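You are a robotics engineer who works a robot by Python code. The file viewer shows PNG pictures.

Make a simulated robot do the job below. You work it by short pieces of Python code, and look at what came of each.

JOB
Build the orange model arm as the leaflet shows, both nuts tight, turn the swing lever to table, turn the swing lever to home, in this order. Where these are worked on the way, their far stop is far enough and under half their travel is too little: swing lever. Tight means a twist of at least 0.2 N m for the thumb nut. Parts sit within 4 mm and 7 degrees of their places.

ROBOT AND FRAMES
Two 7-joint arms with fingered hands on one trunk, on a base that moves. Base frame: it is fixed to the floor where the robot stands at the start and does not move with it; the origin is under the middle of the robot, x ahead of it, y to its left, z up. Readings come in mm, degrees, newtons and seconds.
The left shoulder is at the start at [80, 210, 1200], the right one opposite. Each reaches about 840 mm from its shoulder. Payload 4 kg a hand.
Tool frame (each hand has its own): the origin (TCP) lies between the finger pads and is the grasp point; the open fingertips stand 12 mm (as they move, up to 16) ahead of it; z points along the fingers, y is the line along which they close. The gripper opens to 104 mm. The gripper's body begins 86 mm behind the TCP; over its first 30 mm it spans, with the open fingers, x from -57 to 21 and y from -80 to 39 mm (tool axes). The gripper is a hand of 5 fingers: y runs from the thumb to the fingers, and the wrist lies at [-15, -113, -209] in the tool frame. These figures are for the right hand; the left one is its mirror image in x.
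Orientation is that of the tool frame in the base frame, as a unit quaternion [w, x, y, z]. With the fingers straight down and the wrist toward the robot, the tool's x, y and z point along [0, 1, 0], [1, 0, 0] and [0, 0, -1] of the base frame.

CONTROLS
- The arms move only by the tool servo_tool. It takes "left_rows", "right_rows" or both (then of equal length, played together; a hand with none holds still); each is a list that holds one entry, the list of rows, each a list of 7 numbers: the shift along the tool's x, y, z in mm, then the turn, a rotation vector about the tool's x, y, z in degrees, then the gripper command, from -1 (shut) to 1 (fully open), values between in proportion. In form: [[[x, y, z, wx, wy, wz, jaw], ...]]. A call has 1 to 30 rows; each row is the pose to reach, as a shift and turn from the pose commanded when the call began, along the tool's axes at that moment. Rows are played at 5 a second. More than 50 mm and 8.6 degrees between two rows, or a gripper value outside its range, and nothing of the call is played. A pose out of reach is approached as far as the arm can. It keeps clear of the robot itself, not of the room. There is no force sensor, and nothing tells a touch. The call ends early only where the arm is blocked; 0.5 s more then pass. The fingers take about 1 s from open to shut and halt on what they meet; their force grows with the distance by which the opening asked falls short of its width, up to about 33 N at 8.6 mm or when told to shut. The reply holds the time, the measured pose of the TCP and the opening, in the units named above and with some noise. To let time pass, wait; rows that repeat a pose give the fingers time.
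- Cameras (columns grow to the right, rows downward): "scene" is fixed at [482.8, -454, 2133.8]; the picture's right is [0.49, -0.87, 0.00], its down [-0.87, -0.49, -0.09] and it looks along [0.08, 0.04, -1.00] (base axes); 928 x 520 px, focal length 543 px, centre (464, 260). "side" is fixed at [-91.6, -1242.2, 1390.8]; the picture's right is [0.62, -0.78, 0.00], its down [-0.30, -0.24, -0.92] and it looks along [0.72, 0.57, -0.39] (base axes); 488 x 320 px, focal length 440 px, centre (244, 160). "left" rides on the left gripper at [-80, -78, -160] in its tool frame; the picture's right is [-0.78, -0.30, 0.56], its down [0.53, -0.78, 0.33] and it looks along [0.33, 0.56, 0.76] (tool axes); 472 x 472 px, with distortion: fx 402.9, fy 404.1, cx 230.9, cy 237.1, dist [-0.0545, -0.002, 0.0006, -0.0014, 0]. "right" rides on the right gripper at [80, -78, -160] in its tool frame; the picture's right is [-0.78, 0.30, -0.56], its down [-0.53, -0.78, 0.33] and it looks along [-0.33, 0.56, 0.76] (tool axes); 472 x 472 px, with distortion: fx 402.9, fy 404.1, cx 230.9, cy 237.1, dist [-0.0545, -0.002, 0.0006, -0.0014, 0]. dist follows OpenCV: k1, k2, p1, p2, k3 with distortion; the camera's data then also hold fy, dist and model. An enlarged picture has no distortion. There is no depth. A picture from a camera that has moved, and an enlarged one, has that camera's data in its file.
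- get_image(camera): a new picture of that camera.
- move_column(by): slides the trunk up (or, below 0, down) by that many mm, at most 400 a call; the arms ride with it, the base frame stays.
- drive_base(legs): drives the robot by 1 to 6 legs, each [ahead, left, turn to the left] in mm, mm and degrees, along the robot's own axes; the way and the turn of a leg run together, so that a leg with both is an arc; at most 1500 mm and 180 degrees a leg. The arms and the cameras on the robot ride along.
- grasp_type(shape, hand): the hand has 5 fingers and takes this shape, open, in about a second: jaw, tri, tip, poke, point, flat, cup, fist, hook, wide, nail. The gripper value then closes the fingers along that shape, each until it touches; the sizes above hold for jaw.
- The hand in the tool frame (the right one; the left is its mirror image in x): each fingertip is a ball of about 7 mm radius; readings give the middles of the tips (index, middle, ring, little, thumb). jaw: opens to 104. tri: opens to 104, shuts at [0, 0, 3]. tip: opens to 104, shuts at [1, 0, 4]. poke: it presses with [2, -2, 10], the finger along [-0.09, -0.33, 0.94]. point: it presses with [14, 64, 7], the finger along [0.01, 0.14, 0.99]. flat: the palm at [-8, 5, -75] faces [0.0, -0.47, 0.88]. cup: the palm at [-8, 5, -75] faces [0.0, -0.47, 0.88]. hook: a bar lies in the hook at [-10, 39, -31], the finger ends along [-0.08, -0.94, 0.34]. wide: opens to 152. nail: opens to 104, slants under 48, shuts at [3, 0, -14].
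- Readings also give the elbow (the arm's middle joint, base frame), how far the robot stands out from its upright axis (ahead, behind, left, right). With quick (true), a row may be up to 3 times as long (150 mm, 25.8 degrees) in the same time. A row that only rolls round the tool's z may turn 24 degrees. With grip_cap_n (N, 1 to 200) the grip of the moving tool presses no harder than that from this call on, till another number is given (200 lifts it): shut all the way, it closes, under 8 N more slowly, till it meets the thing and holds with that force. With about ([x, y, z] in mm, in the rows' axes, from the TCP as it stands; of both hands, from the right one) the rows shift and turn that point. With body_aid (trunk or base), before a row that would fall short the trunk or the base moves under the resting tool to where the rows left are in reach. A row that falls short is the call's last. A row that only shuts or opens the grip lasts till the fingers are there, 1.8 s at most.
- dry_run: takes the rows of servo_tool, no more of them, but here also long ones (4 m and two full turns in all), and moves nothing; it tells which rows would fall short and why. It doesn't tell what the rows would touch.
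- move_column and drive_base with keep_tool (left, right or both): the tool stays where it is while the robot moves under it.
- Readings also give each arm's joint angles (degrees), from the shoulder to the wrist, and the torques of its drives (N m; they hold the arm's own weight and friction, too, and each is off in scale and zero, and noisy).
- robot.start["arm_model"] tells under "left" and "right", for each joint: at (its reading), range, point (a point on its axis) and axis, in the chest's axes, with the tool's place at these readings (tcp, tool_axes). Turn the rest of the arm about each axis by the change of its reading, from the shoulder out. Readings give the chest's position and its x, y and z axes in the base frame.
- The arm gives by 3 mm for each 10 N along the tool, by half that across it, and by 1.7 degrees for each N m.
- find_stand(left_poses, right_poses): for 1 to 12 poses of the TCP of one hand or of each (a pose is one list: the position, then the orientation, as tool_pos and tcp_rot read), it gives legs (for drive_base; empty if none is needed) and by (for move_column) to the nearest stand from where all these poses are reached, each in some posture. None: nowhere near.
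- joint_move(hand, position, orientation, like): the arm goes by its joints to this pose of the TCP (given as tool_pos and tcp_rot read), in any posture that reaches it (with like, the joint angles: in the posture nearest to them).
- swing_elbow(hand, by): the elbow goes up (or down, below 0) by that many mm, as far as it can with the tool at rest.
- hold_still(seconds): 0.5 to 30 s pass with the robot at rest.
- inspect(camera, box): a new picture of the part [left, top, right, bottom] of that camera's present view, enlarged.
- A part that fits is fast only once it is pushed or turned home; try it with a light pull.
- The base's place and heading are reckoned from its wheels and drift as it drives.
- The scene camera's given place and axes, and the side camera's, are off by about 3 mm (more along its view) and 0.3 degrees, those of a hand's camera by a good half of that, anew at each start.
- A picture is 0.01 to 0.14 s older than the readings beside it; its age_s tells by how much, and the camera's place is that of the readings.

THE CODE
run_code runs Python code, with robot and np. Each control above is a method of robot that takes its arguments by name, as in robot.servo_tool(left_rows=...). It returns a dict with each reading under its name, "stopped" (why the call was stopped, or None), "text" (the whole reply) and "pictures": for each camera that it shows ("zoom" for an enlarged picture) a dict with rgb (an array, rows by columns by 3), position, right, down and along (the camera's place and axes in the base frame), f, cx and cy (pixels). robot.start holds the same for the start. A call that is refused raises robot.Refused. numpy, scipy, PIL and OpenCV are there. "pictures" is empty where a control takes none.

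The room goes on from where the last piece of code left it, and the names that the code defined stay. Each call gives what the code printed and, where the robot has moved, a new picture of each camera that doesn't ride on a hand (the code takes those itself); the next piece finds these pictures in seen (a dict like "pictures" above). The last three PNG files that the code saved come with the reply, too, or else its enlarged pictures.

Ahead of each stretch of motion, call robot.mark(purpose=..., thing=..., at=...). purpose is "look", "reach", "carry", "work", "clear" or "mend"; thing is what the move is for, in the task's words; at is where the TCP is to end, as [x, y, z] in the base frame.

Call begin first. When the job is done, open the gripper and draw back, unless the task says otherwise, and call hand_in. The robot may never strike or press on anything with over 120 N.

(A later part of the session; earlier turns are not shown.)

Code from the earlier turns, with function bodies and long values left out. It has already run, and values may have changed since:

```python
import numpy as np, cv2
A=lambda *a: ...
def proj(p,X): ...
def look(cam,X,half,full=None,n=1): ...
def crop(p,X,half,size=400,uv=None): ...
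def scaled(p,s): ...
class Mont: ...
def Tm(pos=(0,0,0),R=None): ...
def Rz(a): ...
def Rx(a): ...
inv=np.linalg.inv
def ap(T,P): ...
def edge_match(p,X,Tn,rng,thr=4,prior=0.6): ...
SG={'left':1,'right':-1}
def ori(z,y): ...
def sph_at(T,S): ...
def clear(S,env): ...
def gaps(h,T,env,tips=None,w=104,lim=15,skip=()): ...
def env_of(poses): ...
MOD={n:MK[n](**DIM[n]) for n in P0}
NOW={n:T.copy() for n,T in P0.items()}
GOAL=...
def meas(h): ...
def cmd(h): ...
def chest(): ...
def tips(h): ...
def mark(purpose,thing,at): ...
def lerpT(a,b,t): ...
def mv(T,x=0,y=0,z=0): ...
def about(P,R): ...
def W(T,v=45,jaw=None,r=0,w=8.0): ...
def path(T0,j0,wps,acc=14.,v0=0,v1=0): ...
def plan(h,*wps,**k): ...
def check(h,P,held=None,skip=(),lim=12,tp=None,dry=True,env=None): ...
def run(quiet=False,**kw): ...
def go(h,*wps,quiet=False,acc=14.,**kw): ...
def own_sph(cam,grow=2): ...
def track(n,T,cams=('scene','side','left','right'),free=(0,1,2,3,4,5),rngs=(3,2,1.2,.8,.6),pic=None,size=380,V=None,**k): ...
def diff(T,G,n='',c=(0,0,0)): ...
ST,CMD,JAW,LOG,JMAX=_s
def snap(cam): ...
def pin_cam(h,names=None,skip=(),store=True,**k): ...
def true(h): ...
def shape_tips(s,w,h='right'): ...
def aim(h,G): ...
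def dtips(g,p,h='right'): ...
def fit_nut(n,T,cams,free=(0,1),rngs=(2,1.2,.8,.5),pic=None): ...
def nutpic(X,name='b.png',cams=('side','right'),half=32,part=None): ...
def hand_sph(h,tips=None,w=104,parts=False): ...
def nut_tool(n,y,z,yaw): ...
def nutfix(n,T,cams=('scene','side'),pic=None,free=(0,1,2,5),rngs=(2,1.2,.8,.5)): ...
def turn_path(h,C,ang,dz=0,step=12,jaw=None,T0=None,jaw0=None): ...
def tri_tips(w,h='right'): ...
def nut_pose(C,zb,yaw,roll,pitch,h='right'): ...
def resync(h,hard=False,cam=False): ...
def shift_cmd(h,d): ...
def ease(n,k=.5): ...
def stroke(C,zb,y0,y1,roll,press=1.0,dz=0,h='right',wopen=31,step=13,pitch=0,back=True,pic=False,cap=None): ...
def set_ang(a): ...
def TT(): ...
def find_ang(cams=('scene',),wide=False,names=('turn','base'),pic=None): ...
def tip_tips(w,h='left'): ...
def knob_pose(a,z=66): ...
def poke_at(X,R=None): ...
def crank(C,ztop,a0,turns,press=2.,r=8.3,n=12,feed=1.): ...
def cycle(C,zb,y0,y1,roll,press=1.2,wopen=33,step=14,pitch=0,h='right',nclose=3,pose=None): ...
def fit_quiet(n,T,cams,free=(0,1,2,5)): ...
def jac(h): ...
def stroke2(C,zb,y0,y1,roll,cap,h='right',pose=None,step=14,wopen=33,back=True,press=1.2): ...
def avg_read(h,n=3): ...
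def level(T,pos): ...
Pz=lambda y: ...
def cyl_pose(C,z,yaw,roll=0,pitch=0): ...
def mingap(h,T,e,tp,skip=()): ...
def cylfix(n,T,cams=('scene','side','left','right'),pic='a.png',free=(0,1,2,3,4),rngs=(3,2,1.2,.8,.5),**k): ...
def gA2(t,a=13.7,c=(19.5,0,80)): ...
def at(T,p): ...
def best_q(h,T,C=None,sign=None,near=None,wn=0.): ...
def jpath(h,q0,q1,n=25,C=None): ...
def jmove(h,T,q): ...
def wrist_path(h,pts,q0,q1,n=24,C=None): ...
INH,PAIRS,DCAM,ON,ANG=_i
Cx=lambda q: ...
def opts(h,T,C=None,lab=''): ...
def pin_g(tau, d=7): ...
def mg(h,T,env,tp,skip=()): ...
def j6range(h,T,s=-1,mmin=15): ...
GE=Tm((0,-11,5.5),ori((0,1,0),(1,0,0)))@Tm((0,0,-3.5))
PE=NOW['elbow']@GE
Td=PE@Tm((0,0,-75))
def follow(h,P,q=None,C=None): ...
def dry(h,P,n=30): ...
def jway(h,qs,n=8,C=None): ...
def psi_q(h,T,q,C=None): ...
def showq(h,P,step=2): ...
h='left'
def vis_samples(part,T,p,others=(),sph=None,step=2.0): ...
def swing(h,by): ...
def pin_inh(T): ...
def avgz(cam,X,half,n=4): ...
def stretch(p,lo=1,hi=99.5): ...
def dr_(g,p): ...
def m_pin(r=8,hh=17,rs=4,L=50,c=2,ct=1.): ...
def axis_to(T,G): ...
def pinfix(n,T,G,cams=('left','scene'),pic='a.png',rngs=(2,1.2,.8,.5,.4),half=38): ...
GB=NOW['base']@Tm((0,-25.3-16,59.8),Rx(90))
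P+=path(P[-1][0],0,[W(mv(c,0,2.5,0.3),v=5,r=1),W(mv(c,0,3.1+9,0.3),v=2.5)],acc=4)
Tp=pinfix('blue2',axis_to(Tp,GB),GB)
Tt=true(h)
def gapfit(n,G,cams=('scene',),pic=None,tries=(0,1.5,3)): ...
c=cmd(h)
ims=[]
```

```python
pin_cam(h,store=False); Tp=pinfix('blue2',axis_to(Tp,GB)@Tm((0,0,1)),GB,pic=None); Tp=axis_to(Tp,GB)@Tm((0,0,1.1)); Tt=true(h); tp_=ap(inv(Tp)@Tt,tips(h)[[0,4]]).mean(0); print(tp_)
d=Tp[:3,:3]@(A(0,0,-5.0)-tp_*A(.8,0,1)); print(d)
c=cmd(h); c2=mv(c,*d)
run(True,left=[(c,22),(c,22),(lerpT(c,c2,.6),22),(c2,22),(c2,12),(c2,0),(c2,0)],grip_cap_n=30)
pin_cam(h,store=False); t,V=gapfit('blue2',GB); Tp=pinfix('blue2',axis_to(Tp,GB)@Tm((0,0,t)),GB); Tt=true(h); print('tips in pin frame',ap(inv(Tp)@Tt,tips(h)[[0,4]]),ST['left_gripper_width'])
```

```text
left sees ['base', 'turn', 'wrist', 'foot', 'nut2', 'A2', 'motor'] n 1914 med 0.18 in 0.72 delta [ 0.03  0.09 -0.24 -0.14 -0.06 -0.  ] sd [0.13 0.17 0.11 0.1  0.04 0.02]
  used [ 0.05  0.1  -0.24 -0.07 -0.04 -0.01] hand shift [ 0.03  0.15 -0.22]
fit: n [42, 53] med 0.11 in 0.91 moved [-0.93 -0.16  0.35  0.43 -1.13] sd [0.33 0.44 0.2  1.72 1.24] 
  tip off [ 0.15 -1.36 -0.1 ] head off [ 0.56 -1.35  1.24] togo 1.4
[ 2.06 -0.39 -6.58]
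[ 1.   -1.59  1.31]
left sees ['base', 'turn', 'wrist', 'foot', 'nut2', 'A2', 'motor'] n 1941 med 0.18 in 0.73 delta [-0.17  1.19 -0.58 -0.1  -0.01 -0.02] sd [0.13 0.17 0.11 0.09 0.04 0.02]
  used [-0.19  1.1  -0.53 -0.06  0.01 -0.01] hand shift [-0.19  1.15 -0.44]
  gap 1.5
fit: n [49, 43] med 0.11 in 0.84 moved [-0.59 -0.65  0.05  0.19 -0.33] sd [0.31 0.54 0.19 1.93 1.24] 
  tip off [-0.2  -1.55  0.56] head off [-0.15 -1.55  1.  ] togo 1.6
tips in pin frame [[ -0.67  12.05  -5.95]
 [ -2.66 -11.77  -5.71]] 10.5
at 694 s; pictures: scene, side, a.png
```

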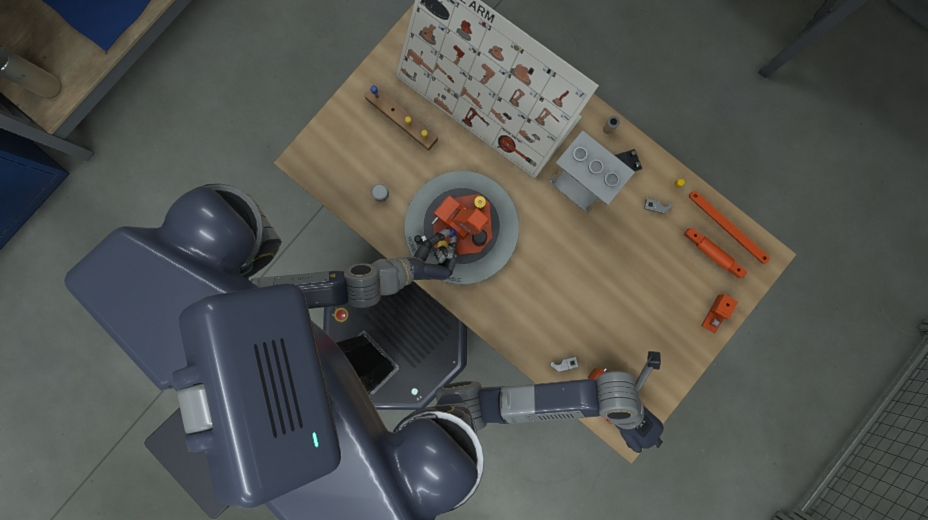

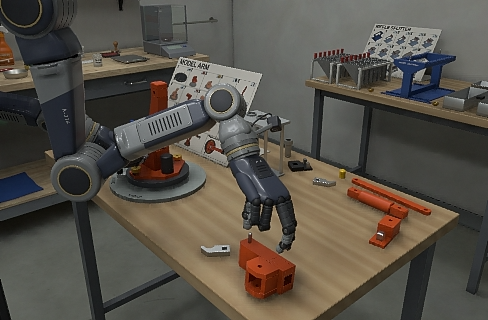

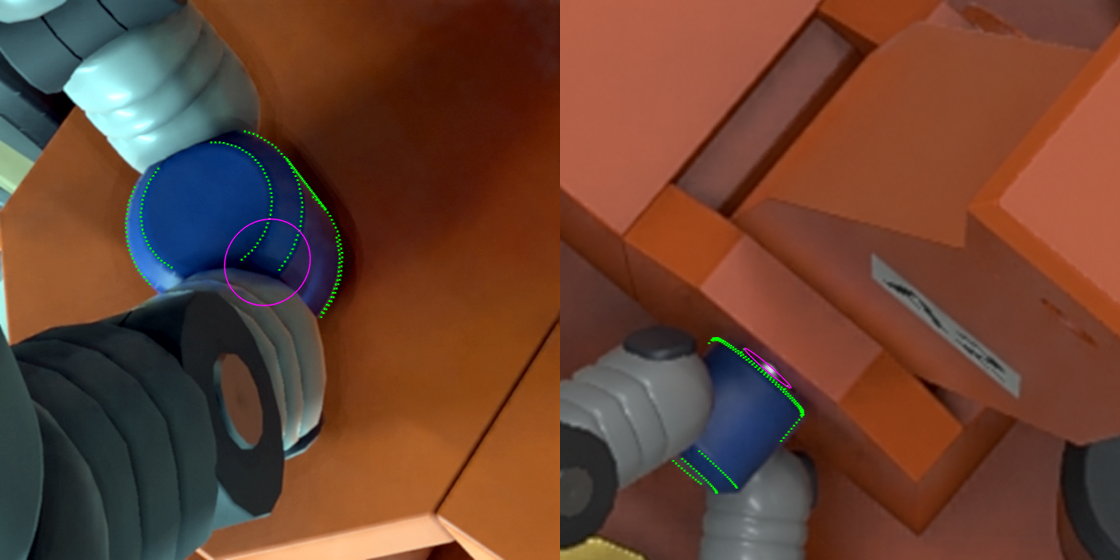

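```python
c=cmd(h); cs=mv(c,0,1.5,-.4)
P=plan(h,W(mv(cs,0,-16,0),v=7),acc=5); P+=path(P[-1][0],0,[W(cs,v=7,r=1),W(mv(cs,0,14,0),v=3)],acc=5); P+=[P[-1]]*2
run(left=P); print(ST['left_joint torques']); t,V=gapfit('blue2',GB); ims=[crop(V[0],ap(GB,(0,0,-10)),18,400)]
for d in(-1,2):
    go(h,W(mv(cs,0,-d,0),v=5),acc=3); print(ST['left_joint torques']); t,V=gapfit('blue2',GB); ims.append(crop(V[0],ap(GB,(0,0,-10)),18,400))
    if t>.8: break
Mont(ims,3,'a.png',gamma=.8)
```

```text
left t 697.3 at [  1.21 -36.38  96.59] off [  0.6  -11.76   0.04] [-0.5  -0.12 -0.2 ] w 12.0 q [-11. -33. -29. 110. -47. -28. -73.]
[3.24, 5.3, 3.12, 9.51, -1.49, 1.58, -0.25]
  gap 0.2
left t 698.5 at [  1.45 -38.26  96.59] off [ 0.83 -0.65  0.04] [-0.17 -0.07  0.04] w 11.6 q [ -9. -35. -30. 110. -49. -27. -73.]
[0.23, -1.44, 0.42, 7.16, -0.48, 0.9, -0.04]
  gap 0.3
left t 699.2 at [  1.26 -39.52  96.59] off [0.65 1.1  0.04] [-0.   -0.04 -0.2 ] w 11.5 q [ -8. -36. -30. 110. -50. -26. -73.]
[-0.36, -3.56, -1.01, 6.39, -0.16, 0.59, 0.11]
  gap 1.1
at 699 s; pictures: scene, side, a.png
```

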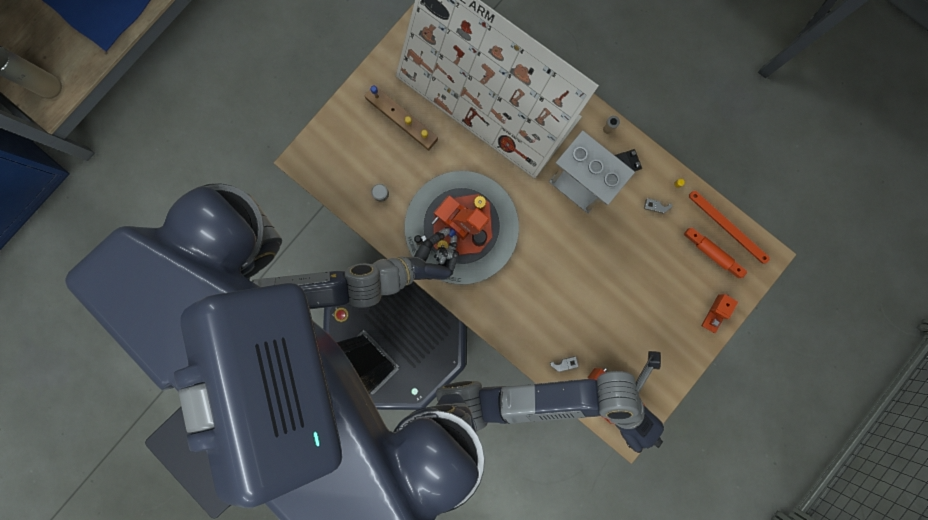

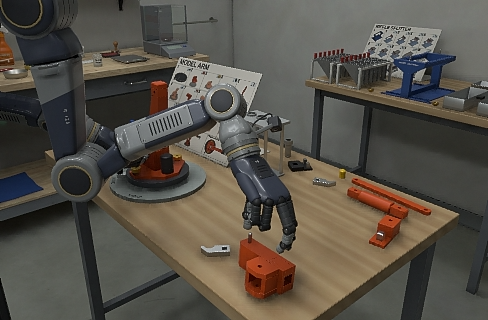

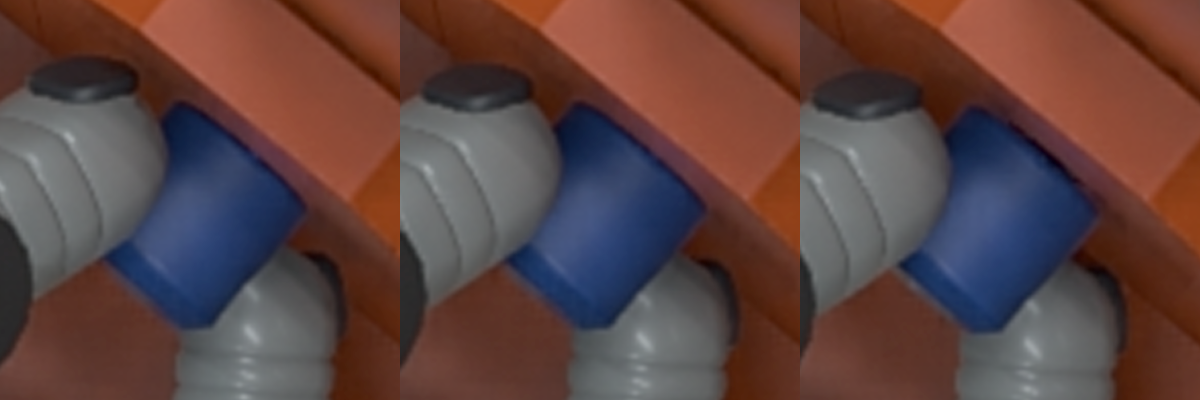

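```python
for d in(3.5,):
    go(h,W(mv(cs,0,-d,0),v=5),acc=3); print(ST['left_joint torques']); t,V=gapfit('blue2',GB); ims.append(crop(V[0],ap(GB,(0,0,-10)),18,400))
Mont(ims,4,'a.png',gamma=.8)
```

```text
left t 699.9 at [  0.89 -41.41  96.69] off [0.28 0.71 0.13] [-0.14  0.03 -0.08] w 11.5 q [ -8. -36. -30. 110. -51. -26. -73.]
[0.09, -2.73, -1.45, 7.44, -0.29, 0.9, 0.04]
  gap 3.7
at 700 s; pictures: scene, side, a.png
```

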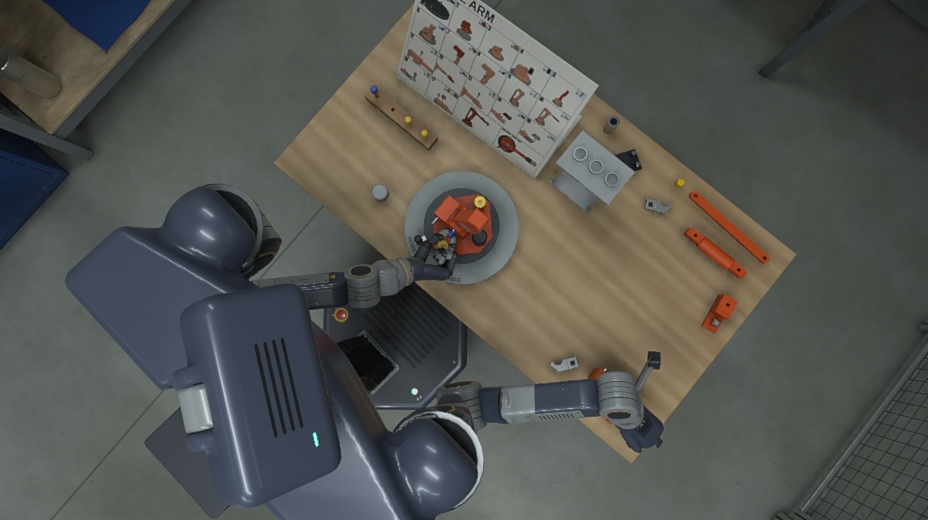

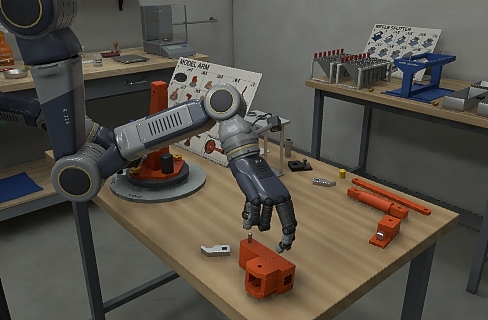

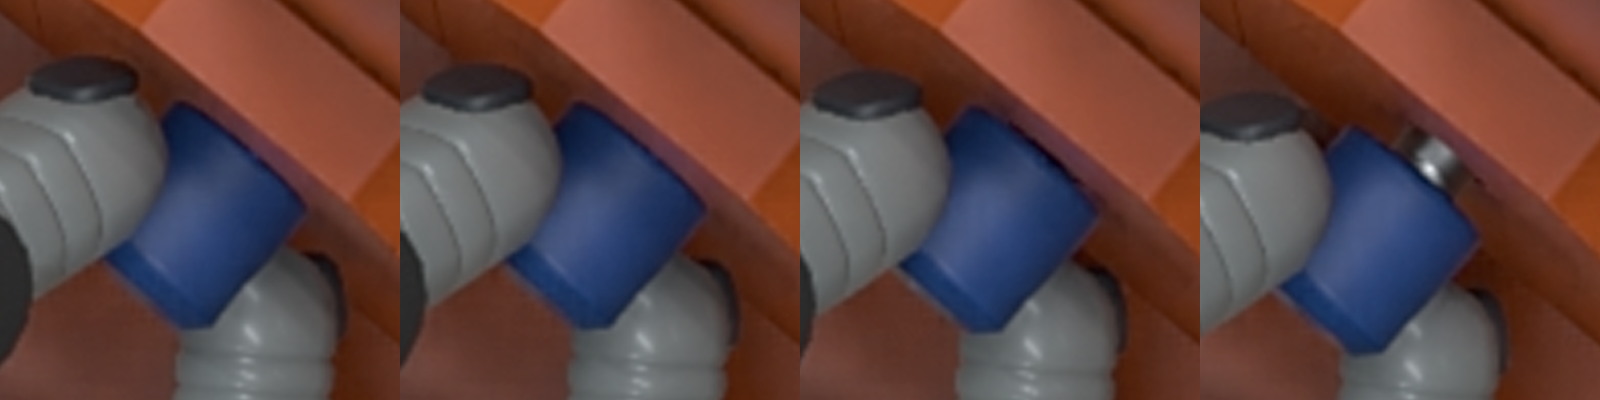

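```python
P=plan(h,W(mv(cs,0,-11,0),v=7),acc=5); P+=path(P[-1][0],0,[W(cs,v=7,r=1),W(mv(cs,0,9,0),v=4)],acc=5); P+=path(P[-1][0],0,[W(mv(cs,0,2.5,0),v=5)],acc=5)
run(True,left=P); c=cmd(h)
mark('clear','blue pin',mv(c,0,-30,6))
run(True,left=[(c,14),(c,24),(mv(c,0,-1.5,0),30)])
t,V=gapfit('blue2',GB)
ON['blue2']=axis_to(Tp,GB); NOW['blue2']=ON['blue2'].copy(); GOAL['blue2']=GB.copy(); del INH['blue2']
GOAL['blue1']=GOAL['elbow']@Tm((0,-25.2-16,0),Rx(90))
envB=env_of({**{k:v for k,v in NOW.items() if k!='elbow'},'elbow':GOAL['elbow']})
for dz in(0,100):
  C=mv(chest(),z=dz); print('trunk +',dz); opts('right',GOAL['elbow']@GE,C,'elbow put'); opts('right',mv(GOAL['elbow'],z=55)@GE,C,'elbow hover');opts('right',PE,C,'elbow pick')
  for tau in(-20,-10,0):
    g=pin_g(tau,6); opts('left',Tm(NOW['blue1'][:3,3],Rz(-20))@g,C,'  pick')
    for ro in(-110,-125,-140,-155,-170):
        T_=GOAL['blue1']@Tm(R=Rz(ro))@g; q,m=best_q('left',T_,C,-1); q2,m2=best_q('left',mv(T_,y=-62),C,-1)
        print('  ',tau,ro,q.round().astype(int),round(m),q2.round().astype(int),round(m2),mg('left',T_,envB,tip_tips(28,'left'),('blue1',)))
Mont([crop(V[0],ap(GB,(0,0,-10)),25,400)],1,'a.png',gamma=.8)
```

```text
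gap 0.2
trunk + 0
elbow put | [ 38. -25. -94.  91.  65.  86.  -2.] m29 | [ -60.    7.  -20.   91.  -91. -111.  172.] m0
elbow hover | [  44.  -24. -106.   98.   67.   88.  -14.] m27 | [  61.  -14. -131.   98. -104.  -99.  162.] m10
elbow pick | [ -28.   17.   78.   92.  138.   67. -145.] m26 | [ 37.   5.   0.  92. -31. -76.  47.] m39
  pick | [  73.   32.  -42.   67. -119.   80.  135.] m34 | [ 73.  32. -42.  67.  61. -80. -45.] m34
   -20 -110 [-68 -10   0 133 -38 -72 -60] 14 [-89 -12   0 135 -52 -85 -46] 12 ('elbow', 2.9, 'tip')
   -20 -125 [-70   0   0 129 -40 -88 -73] 18 [-88  -1   0 130 -51 -98 -63] 17 ('elbow', 2.9, 'tip')
   -20 -140 [  41  -26 -102  123  -58  -81  -99] 24 [ 21 -41 -90 124 -75 -73 -94] 23 ('elbow', 2.9, 'tip')
   -20 -155 [  64  -19 -132  115  -60  -97 -102] 15 [  32  -35 -103  116  -79  -88 -100] 27 ('elbow', 2.9, 'tip')
   -20 -170 [ -75   18    0  107  -57 -114 -104] 1 [-103   18   19  108  -66 -118 -101] -3 ('elbow', 2.9, 'tip')
  pick | [  72.   25.  -39.   77. -131.   78.  134.] m33 | [ 68.  24. -33.  77.  47. -79. -48.] m36
   -10 -110 [-71 -19   0 132 -48 -59 -54] 15 [ -8 -50 -52 132 -71 -29 -65] 15 ('elbow', 2.9, 'tip')
   -10 -125 [-73 -10   0 130 -45 -75 -71] 17 [  0 -47 -64 131 -71 -44 -83] 16 ('elbow', 2.9, 'tip')
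   -10 -140 [-74  -1   0 126 -46 -89 -85] 21 [  9 -45 -76 127 -76 -58 -95] 20 ('elbow', 2.9, 'tip')
   -10 -155 [  32  -32  -91  121  -67  -72 -114] 26 [  17  -38  -88  121  -79  -75 -104] 26 ('elbow', 2.9, 'tip')
   -10 -170 [  45  -24 -111  114  -70  -89 -118] 26 [  26  -36  -97  114  -84  -85 -113] 30 ('elbow', 2.9, 'tip')
  pick | [  81.   23.  -53.   85. -137.   71.  136.] m26 | [ 42.  16.   0.  85.  31. -79. -56.] m36
   0 -110 [-72 -26   0 128 -62 -48 -45] 19 [-22 -46 -42 128 -90 -26 -42] 19 ('elbow', 2.9, 'tip')
   0 -125 [-73 -20   0 130 -52 -61 -68] 17 [-12 -47 -52 130 -77 -33 -75] 17 ('elbow', 2.9, 'tip')
   0 -140 [-75 -12   0 129 -48 -76 -85] 18 [ -3 -47 -62 129 -75 -45 -95] 18 ('elbow', 2.9, 'tip')
   0 -155 [ -76   -4    0  126  -49  -89 -100] 21 [   5  -44  -73  126  -79  -58 -108] 21 ('elbow', 2.9, 'tip')
   0 -170 [  28  -37  -84  121  -71  -67 -130] 26 [  13  -40  -83  121  -82  -73 -119] 26 ('elbow', 2.9, 'tip')
trunk + 100
elbow put | [ 41. -23. -90.  72.  65.  88.  16.] m27 | [  41.  -23.  -90.   72. -115.  -88. -164.] m8
elbow hover | [ 38. -26. -89.  83.  64.  86.   6.] m29 | [  38.  -26.  -89.   83. -116.  -86. -174.] m-2
elbow pick | [ -27.   19.   87.   73.  130.   48. -137.] m34 | [ 37.   5.   0.  73. -35. -60.  59.] m55
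  pick | [  57.   28.  -20.   47. -127.   72.  117.] m37 | [ 48.  28.   0.  47.  43. -76. -67.] m39
   -20 -110 [-68 -21   0 119 -47 -53 -41] 28 [-19 -38 -41 120 -66 -38 -47] 27 ('elbow', 2.9, 'tip')
   -20 -125 [-70 -13   0 117 -44 -69 -56] 30 [ -7 -35 -55 118 -65 -51 -64] 29 ('elbow', 2.9, 'tip')
   -20 -140 [ 19 -29 -70 112 -59 -59 -87] 35 [  4 -32 -68 113 -69 -66 -75] 34 ('elbow', 2.9, 'tip')
   -20 -155 [ 31 -29 -83 105 -68 -69 -93] 37 [ 16 -29 -82 106 -73 -78 -83] 37 ('elbow', 2.9, 'tip')
   -20 -170 [ 42 -25 -99  97 -72 -82 -98] 33 [ 28 -34 -89  98 -82 -82 -92] 32 ('elbow', 2.9, 'tip')
  pick | [  67.   23.  -37.   59. -128.   64.  120.] m36 | [ 45.  21.   0.  59.  39. -70. -66.] m45
   -10 -110 [-71 -26   0 115 -63 -46 -30] 32 [-39 -34 -31 115 -82 -41 -27] 32 ('elbow', 2.9, 'tip')
   -10 -125 [-73 -19   0 116 -53 -59 -52] 31 [-22 -34 -43 116 -74 -45 -54] 31 ('elbow', 2.9, 'tip')
   -10 -140 [  7 -32 -56 114 -60 -46 -89] 33 [-11 -32 -55 114 -72 -57 -72] 33 ('elbow', 2.9, 'tip')
   -10 -155 [ 17 -31 -68 109 -67 -57 -98] 35 [  2 -31 -68 109 -74 -67 -85] 35 ('elbow', 2.9, 'tip')
   -10 -170 [  27  -30  -79  103  -74  -67 -105] 36 [ 13 -30 -79 103 -79 -77 -96] 36 ('elbow', 2.9, 'tip')
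  pick | [  78.   20.  -52.   67. -134.   56.  124.] m29 | [ 42.  14.   0.  67.  34. -63. -67.] m52
   0 -110 [-72 -29   0 110 -82 -41 -17] 35 [-68 -31 -16 110 -90 -52 -13] 35 ('elbow', 2.9, 'tip')
   0 -125 [-21 -32 -30 113 -69 -26 -61] 34 [-44 -32 -30 113 -82 -46 -42] 34 ('elbow', 2.9, 'tip')
   0 -140 [ -8 -32 -42 114 -61 -35 -87] 33 [-27 -32 -42 114 -75 -50 -67] 33 ('elbow', 2.9, 'tip')
   0 -155 [   1  -30  -53  112  -63  -48 -100] 35 [-16 -30 -53 112 -73 -61 -85] 35 ('elbow', 2.9, 'tip')
   0 -170 [  13  -31  -65  108  -69  -57 -112] 35 [  -2  -31  -65  108  -76  -68 -100] 35 ('elbow', 2.9, 'tip')
at 704 s; pictures: scene, side, a.png
```

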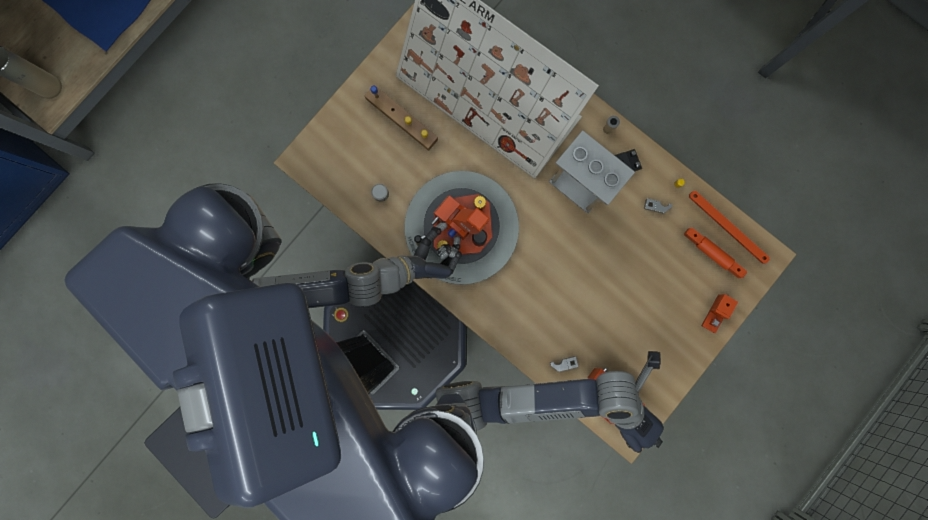

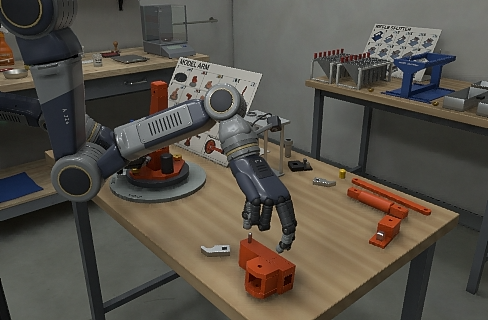

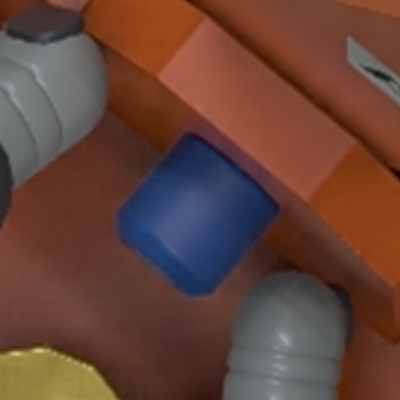

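```python
pin_cam('right',pic='a.png'); resync('right',cam=True); diff(true('right'),Td,'right hand')
Te=track('elbow',NOW['elbow'],('right','side','scene'),pic='b.png',size=450); diff(Te,NOW['elbow'],'elbow')
GP=pin_g(-20,6); PK=Tm(NOW['blue1'][:3,3],Rz(-20))@GP; PKh=mv(PK,z=26)
c=cmd('left'); b=mv(c,-2,-28,6)
PL=plan('left',W(b,v=20,r=15),W(at(lerpT(b,PKh,.4),(-140,-70,160)),r=100),W(mv(PKh,10,-15,35),r=25),W(PKh,v=20,jaw=34))
check('left',PL,tp=lambda j:tip_tips(j,'left'),dry=False,lim=20); print(dry('left',PL)); showq('left',PL,3)
```

```text
right sees ['elbow'] n 551 med 0.09 in 0.85 delta [ 1.04  0.74 -1.17  0.21 -0.21  0.  ] sd [0.25 0.22 0.68 0.33 0.37 0.17]
  used [ 0.7   0.63 -0.47  0.06 -0.05  0.01] hand shift [ 0.63  0.55 -0.45]
right hand off [ 0.72  1.66 -1.94] turn [-0.06 -0.21  0.33]
elbow ['right', 'side', 'scene'] fit: n [548, 830, 77] med 0.13 in 0.84 moved [-0.04 -0.04  0.08 -0.03  0.01  0.  ] sd [0.04 0.04 0.05 0.08 0.06 0.05] 
elbow off [-0.04 -0.04  0.09] turn [-0.03  0.01  0.  ]
left 21 rows; margin 10 end q [ 48.  28.   0.  71.  41. -94. -50.] gaps {'base/tip': (8.5, 0), 'nut2/f0': (9.3, 0), 'A2/tip': (19.1, 0), 'blue2/tip': (6.5, 0), 'blue1/tip': (19.9, 20)}
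every row is in reach
   [  0. -44.  98.] [ -4 -37 -32 110 -49 -25 -76] 29
   [-45. -67. 121.] [ -3 -47 -27 122 -34 -25 -80] 19
   [-107.  -65.  143.] [  2 -50 -15 134   1 -37 -90] 13
   [-168.  -41.  152.] [ 16 -35   0 136  28 -65 -90] 11
   [-229.    2.  148.] [ 36 -10   0 124  36 -91 -76] 23
   [-290.   51.  139.] [ 44  10   0 103  40 -99 -59] 16
   [-348.  101.  119.] [ 48  26   0  77  42 -98 -48] 17
at 704 s; pictures: scene, side, a.png, b.png
```

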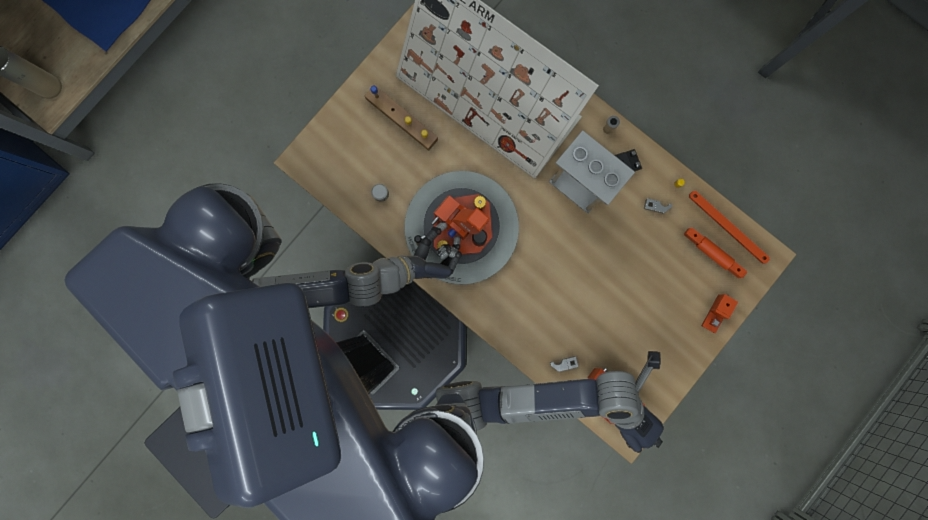

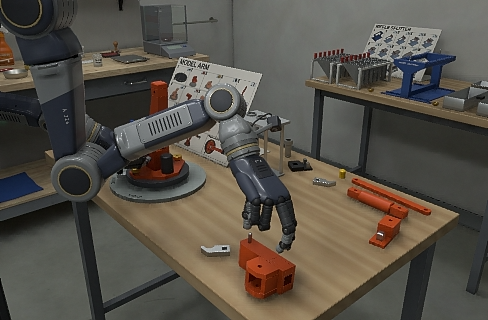

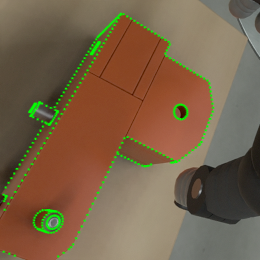

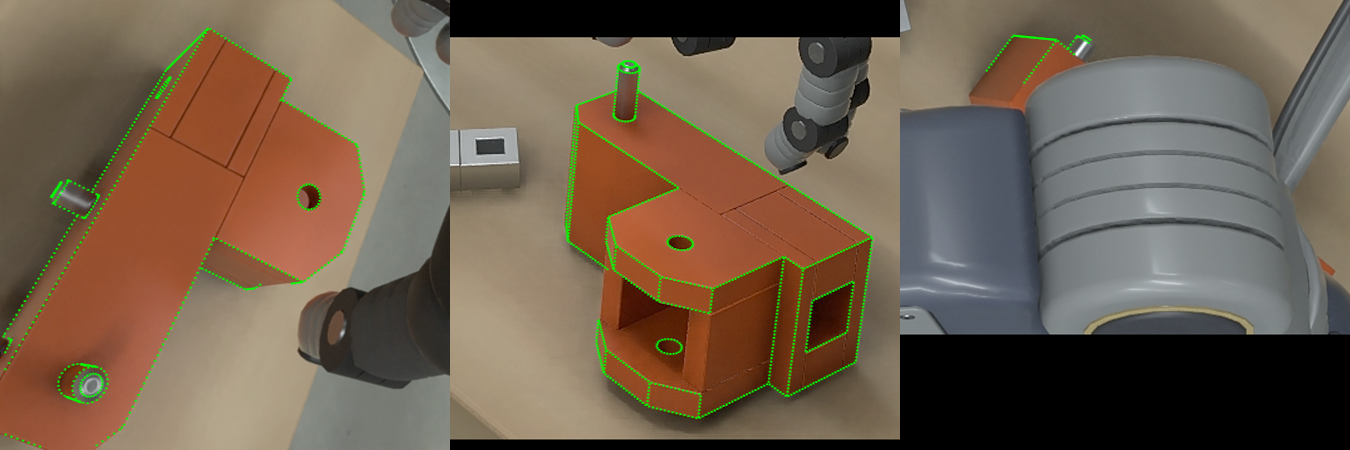

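```python
GE=Tm((0,-7,4.8),ori((0,1,0),(1,0,0)))@Tm((0,0,-3.5)); PE=NOW['elbow']@GE
PR=plan('right',W(PE@Tm((0,0,-40)),v=14,r=10),W(PE,v=10),acc=5)
PR=[(cmd('right'),JAW['right'])]*(len(PL)-len(PR))+PR
check('right',PR,tp=lambda j:tri_tips(j,'right'),dry=False)
mark('reach','elbow housing',PE)
run(right=PR,left=PL)
pin_cam('right',store=False); resync('right',cam=True); Tt=true('right'); diff(Tt,PE,'right hand'); print('tips in part',ap(inv(NOW['elbow'])@Tt,tips('right')[[0,1,4]]))
pin_cam('left',store=False); resync('left',cam=True); diff(true('left'),PKh,'left hand')
Mont([look('right',NOW['elbow'][:3,3],60),look('side',NOW['elbow'][:3,3]+(0,0,20),70),look('left',NOW['blue1'][:3,3],45)],3,'a.png',gamma=.7)
```

```text
right 21 rows; margin 16 end q [ -13.    8.   56.   91.  144.   72. -138.] gaps {'elbow/tip': (3.3, 16)}
left t 709.5 at [-357.16  109.54   96.93] off [-1.45 -1.8   0.33] [ 0.16 -0.05  0.14] w 33.3 q [  13.   40.   63.   71.    5. -104.  -72.]
right t 709.5 at [ 536.02 -106.49   44.45] off [-1.18 -1.86  3.09] [-0.11 -0.28  0.32] w 76.5 q [  37.    4.   -0.   93.  149.   75. -133.]
right sees ['elbow'] n 521 med 0.09 in 0.85 delta [-0.3  -0.87  1.84  0.07 -0.02  0.13] sd [0.29 0.21 0.59 0.29 0.4  0.19]
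  used [-0.06 -1.01  1.32 -0.07 -0.02  0.05] hand shift [-0.04 -0.98  1.36]
right hand off [-1.22 -2.84  4.45] turn [-0.18 -0.3   0.37]
tips in part [[ 43.74 -10.66   9.95]
 [ 43.64 -10.81  -6.95]
 [-47.51 -11.56   0.92]]
left sees ['yel2', 'yel1', 'blue1'] n 250 med 0.08 in 0.94 delta [ 0.01 -0.78 -0.68 -1.17 -0.29 -0.08] sd [0.75 0.71 1.78 1.42 0.91 0.41]
  used [-0.17 -0.64 -0.18 -0.05  0.02 -0.04] hand shift [-0.15 -0.53 -0.15]
left hand off [-1.6  -2.32  0.18] turn [ 0.11 -0.03  0.1 ]
at 709 s; pictures: scene, side, a.png
```

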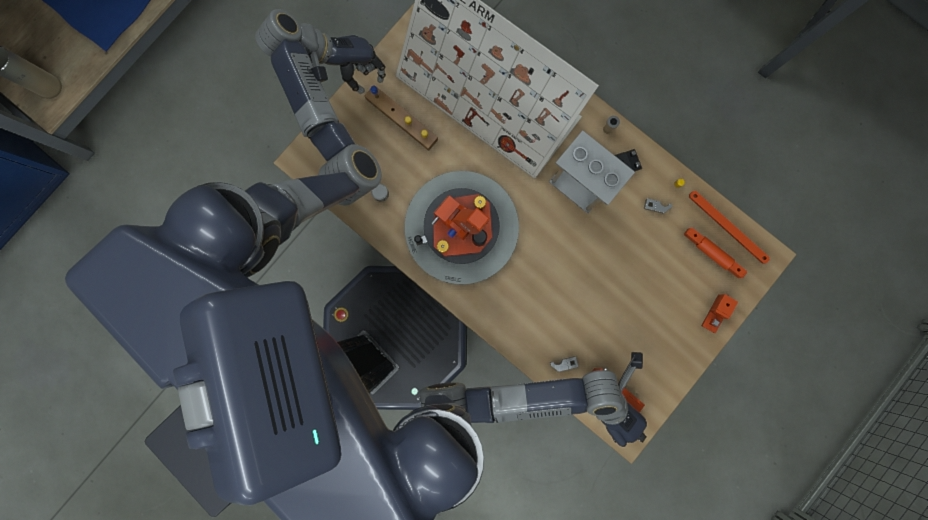

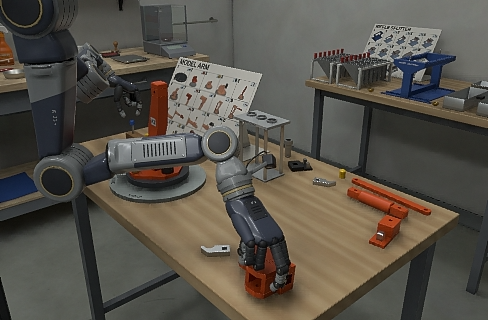

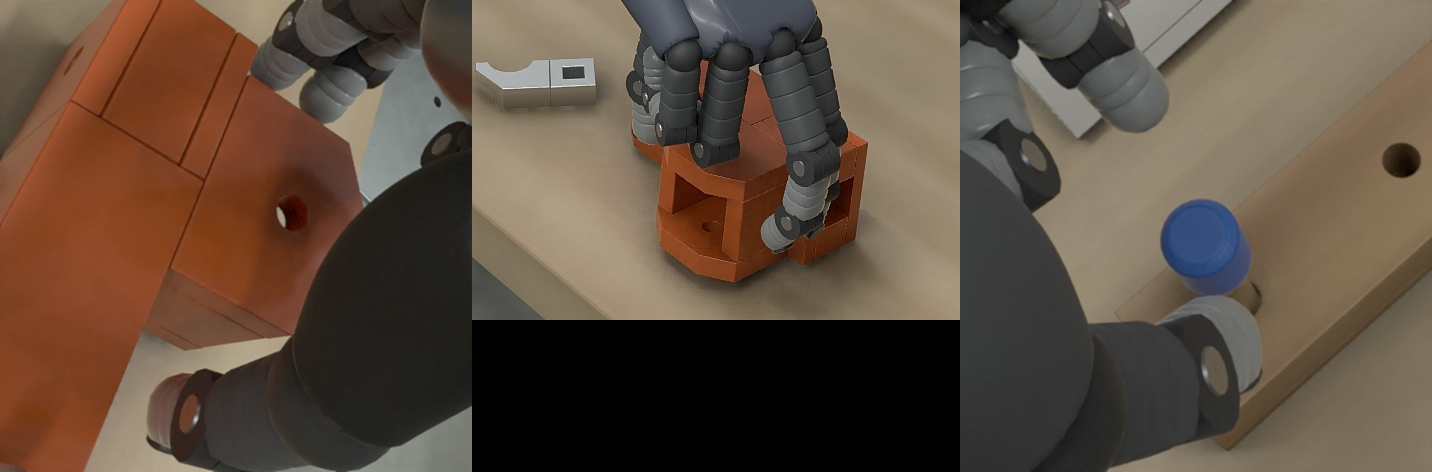

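```python
print(ST['right_joint torques'],tips('right'))
Te=track('elbow',NOW['elbow'],('side','scene'),pic=None); diff(Te,NOW['elbow'],'elbow')
p=look('side',NOW['elbow'][:3,3]+(0,-15,35),42); Mont([scaled(p,2)],1,'a.png',gamma=.6)
print(gaps('right',true('right'),env_of({'elbow':NOW['elbow']}),tips('right')))
S,tag=hand_sph('right',tips('right'),parts=True); o=clear(sph_at(true('right'),S),env_of({'elbow':NOW['elbow']})); print({str(t):round(float(o['elbow'][tag==t].min()),1) for t in np.unique(tag)})
Mont([scaled(p,2)],1,'b.png',lambda g,p:[cv2.circle(g,tuple(int(v) for v in proj(p,s[:3])),int(s[3]*p['f']/((s[:3]-p['position'])@p['along'])),(255,0,255),1) for s in sph_at(true('right'),S[(tag=='f2')|(tag=='f3')])],gamma=.6)
```

```text
[-1.1, 6.52, 1.07, 6.34, -0.85, -0.59, 0.12] [[  8.2  45.    4.2]
 [ -8.7  44.8   4.1]
 [-26.1  -7.7 -55.1]
 [-35.8  -8.  -61.5]
 [ -0.3 -46.3   2.8]]
elbow ['side', 'scene'] fit: n [375, 48] med 0.10 in 0.85 moved [ 0.09 -0.06  0.15 -0.03  0.03  0.04] sd [0.1  0.12 0.15 0.13 0.15 0.13] 
elbow off [ 0.11 -0.05  0.15] turn [-0.03  0.03  0.04]
{'elbow': (4.9, 'f0')}
{'cam': 116.1, 'f0': 4.9, 'f1': 15.5, 'f2': 12.9, 'f3': 25.1, 'palm': 53.6, 'th': 9.2, 'tip': 6.1, 'wrist': 71.7}
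at 709 s; pictures: a.png, b.png
```

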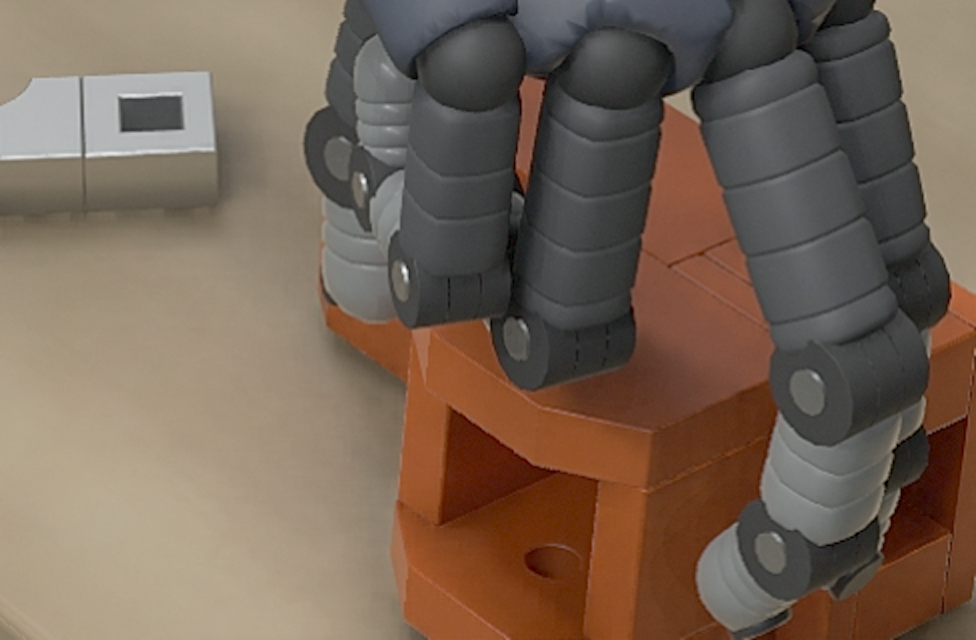

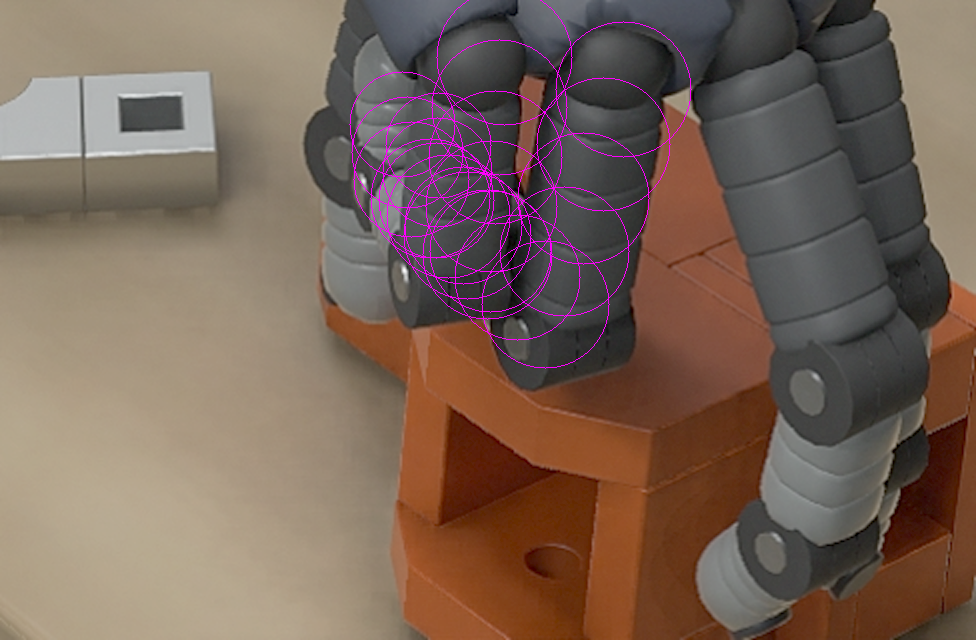

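```python
tr=true('right'); tl=true('left')
cr=mv(cmd('right'),*( (mv(PE,z=2.0)[:3,3]-tr[:3,3])*.85)); cl=mv(cmd('left'),*((PKh[:3,3]-tl[:3,3])*.8+(0,0,-26)))
PLg=plan('left',W(cl,v=10,jaw=30),acc=5); PRg=plan('right',W(cr,v=2,jaw=66),acc=2)
run(left=PLg,right=PRg)
pin_cam('right',store=False); resync('right',cam=True); Tt=true('right'); print('tips in part',ap(inv(NOW['elbow'])@Tt,tips('right')[[0,1,4]]))
pin_cam('left',store=False); resync('left',cam=True); Tt=true('left'); print('tips in pin',ap(inv(Tm(NOW['blue1'][:3,3],Rz(-20)))@Tt,tips('left')[[0,4]]))
Tb1=cylfix('blue1',NOW['blue1'],('left','scene'))
```

```text
left t 710.7 at [-353.65  113.74   70.33] off [ 0.67  2.01 -1.32] [ 0.09 -0.1   0.01] w 30.8 q [ 12.  39.  65.  67.   5. -99. -74.]
right t 710.7 at [ 537.82 -102.91   41.15] off [ 0.16  1.19 -0.09] [-0.07 -0.23  0.33] w 65.0 q [  37.    4.   -0.   92.  149.   75. -132.]
right sees ['elbow'] n 480 med 0.12 in 0.82 delta [-2.86  0.5   0.44  0.43  0.06 -1.25] sd [0.44 0.34 0.93 0.43 0.61 0.27]
  used [-2.25 -0.09 -0.47 -0.    0.04 -0.33] hand shift [-2.35 -0.25 -0.49]
tips in part [[ 38.38  -6.61  15.29]
 [ 38.57  -5.85  -3.31]
 [-42.63  -6.8    6.04]]
left sees ['yel2', 'yel1', 'blue1'] n 256 med 0.08 in 0.95 delta [-0.05 -0.17 -0.58 -1.15 -0.1  -0.09] sd [0.62 0.64 1.42 1.4  0.8  0.4 ]
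  used [-0.17 -0.04 -0.18 -0.01  0.03 -0.03] hand shift [-0.15  0.02 -0.14]
tips in pin [[  1.2   26.24  -6.7 ]
 [  0.72 -20.17  -5.47]]
blue1 ['left', 'scene'] fit: n [79, 117] med 0.13 in 0.80 moved [-0.42  0.32 -0.07  0.84  0.94] sd [0.14 0.17 0.43 0.44 0.34] 
   at [-354.5   110.77   73.35] axis [ 0.05  0.36 57.3 ]
at 711 s; pictures: scene, side, a.png
```

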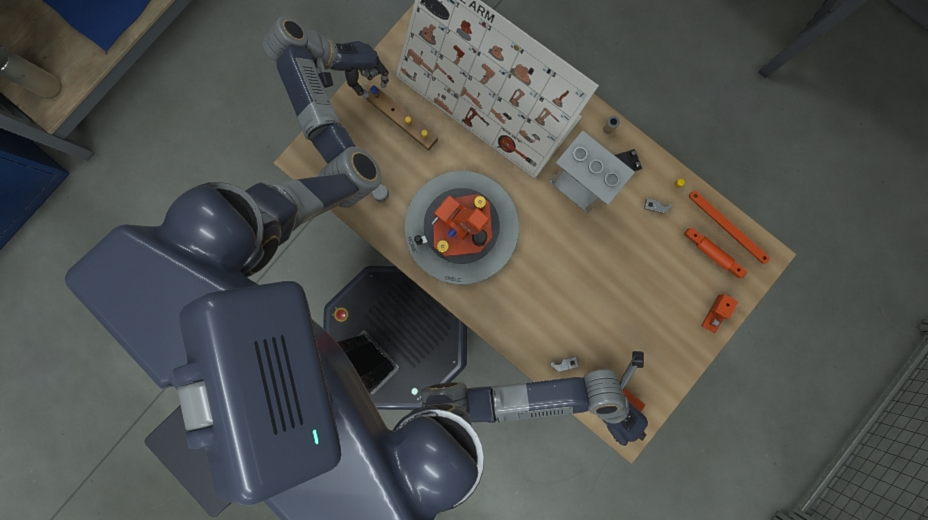

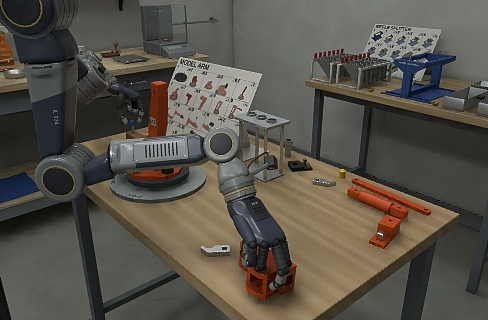

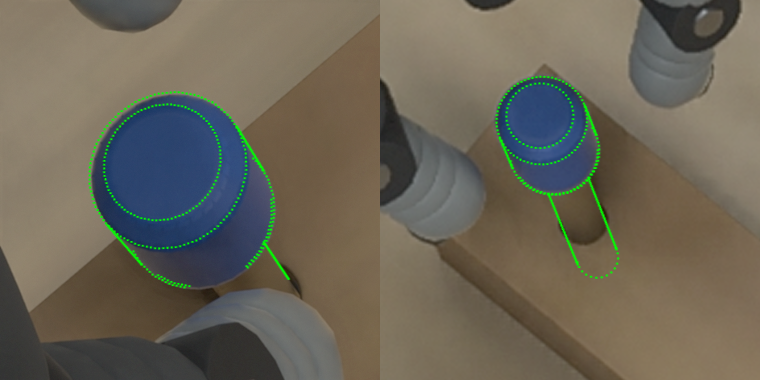

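```python
DCAM.pop('right',None)
Te=track('elbow',NOW['elbow'],('side','scene','right'),pic='a.png',size=480); diff(Te,NOW['elbow'],'elbow')
print('tips in part',ap(inv(Te)@meas('right'),tips('right')[[0,1,4]]),tips('right')[[0,1,4]])
```

```text
elbow ['side', 'scene', 'right'] fit: n [455, 45, 471] med 0.16 in 0.79 moved [ 2.09 -0.15  0.32 -0.3  -0.04  1.28] sd [0.07 0.04 0.09 0.09 0.11 0.06] 
elbow off [2.68 0.44 0.47] turn [-0.3  -0.04  1.28]
tips in part [[ 38.36  -6.62  14.45]
 [ 38.24  -5.76  -4.14]
 [-42.79  -6.9    6.54]] [[  9.   40.1   3.5]
 [ -9.6  40.3   4.3]
 [ -0.3 -40.9   3. ]]
at 711 s; pictures: a.png
```

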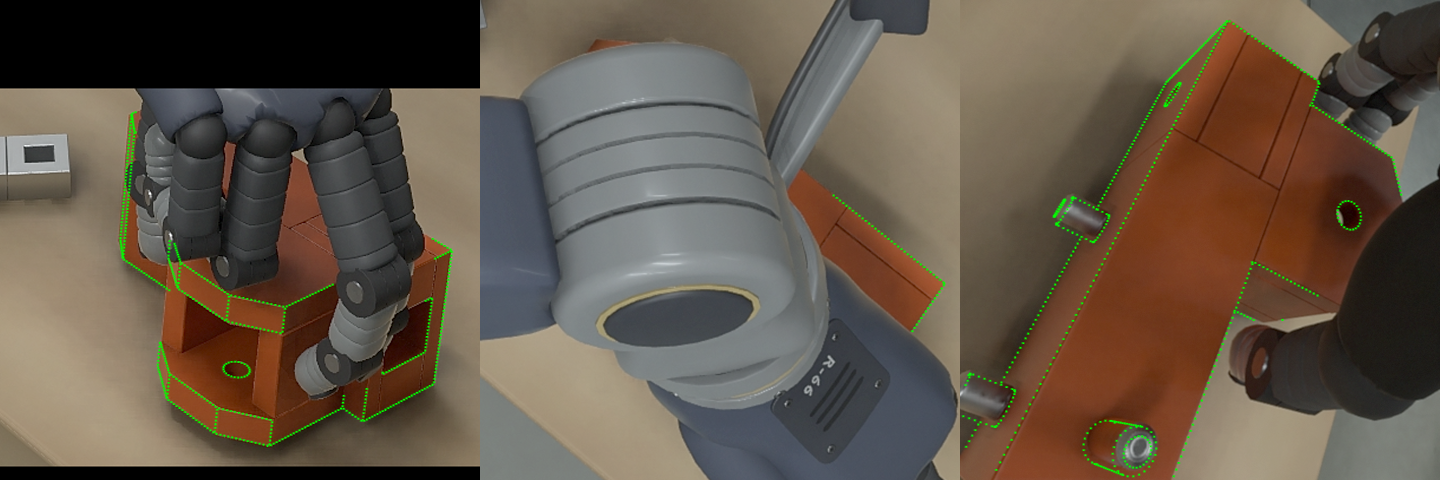

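```python
NOW['elbow']=Te; NOW['blue1']=Tm(Tb1[:3,3])
cr=cmd('right'); cr=mv(about(cr[:3,3],Rz(1.))@cr,1.6,-.3,2.0)
cl=mv(cmd('left'),*(Rz(-20)@A(-.8,-2.5,0.3)))
run(True,left=[(cl,24),(cl,14),(cl,0),(cl,0)],grip_cap_n=12)
run(True,right=[(cr,62),(cr,54),(cr,40),(cr,0),(cr,0)],grip_cap_n=22)
print(ST['left_gripper_width'],tips('left')[[0,4]],ST['right_gripper_width'],tips('right'))
Te=track('elbow',NOW['elbow'],('side','scene','right'),pic='a.png',size=480); diff(Te,NOW['elbow'],'elbow')
print('tips in part',ap(inv(Te)@meas('right'),tips('right')[[0,1,4]]))
```

```text
14.8 [[ -0.8  12.7   3.4]
 [ -0.2 -11.8   2.1]] 44.2 [[  9.4  31.3   4. ]
 [ -8.9  32.7   3.6]
 [-23.6  -7.7 -62. ]
 [-36.5  -8.5 -67.8]
 [ -0.3 -29.1   2.8]]
elbow ['side', 'scene', 'right'] fit: n [475, 46, 477] med 0.20 in 0.76 moved [ 0.94  0.67 -0.2  -0.14 -0.02  0.57] sd [0.07 0.05 0.09 0.1  0.12 0.07] 
elbow off [ 1.19  0.93 -0.12] turn [-0.14 -0.02  0.57]
tips in part [[ 30.84  -6.75  11.43]
 [ 31.85  -7.01  -6.9 ]
 [-29.76  -7.82   2.99]]
at 714 s; pictures: scene, side, a.png
```

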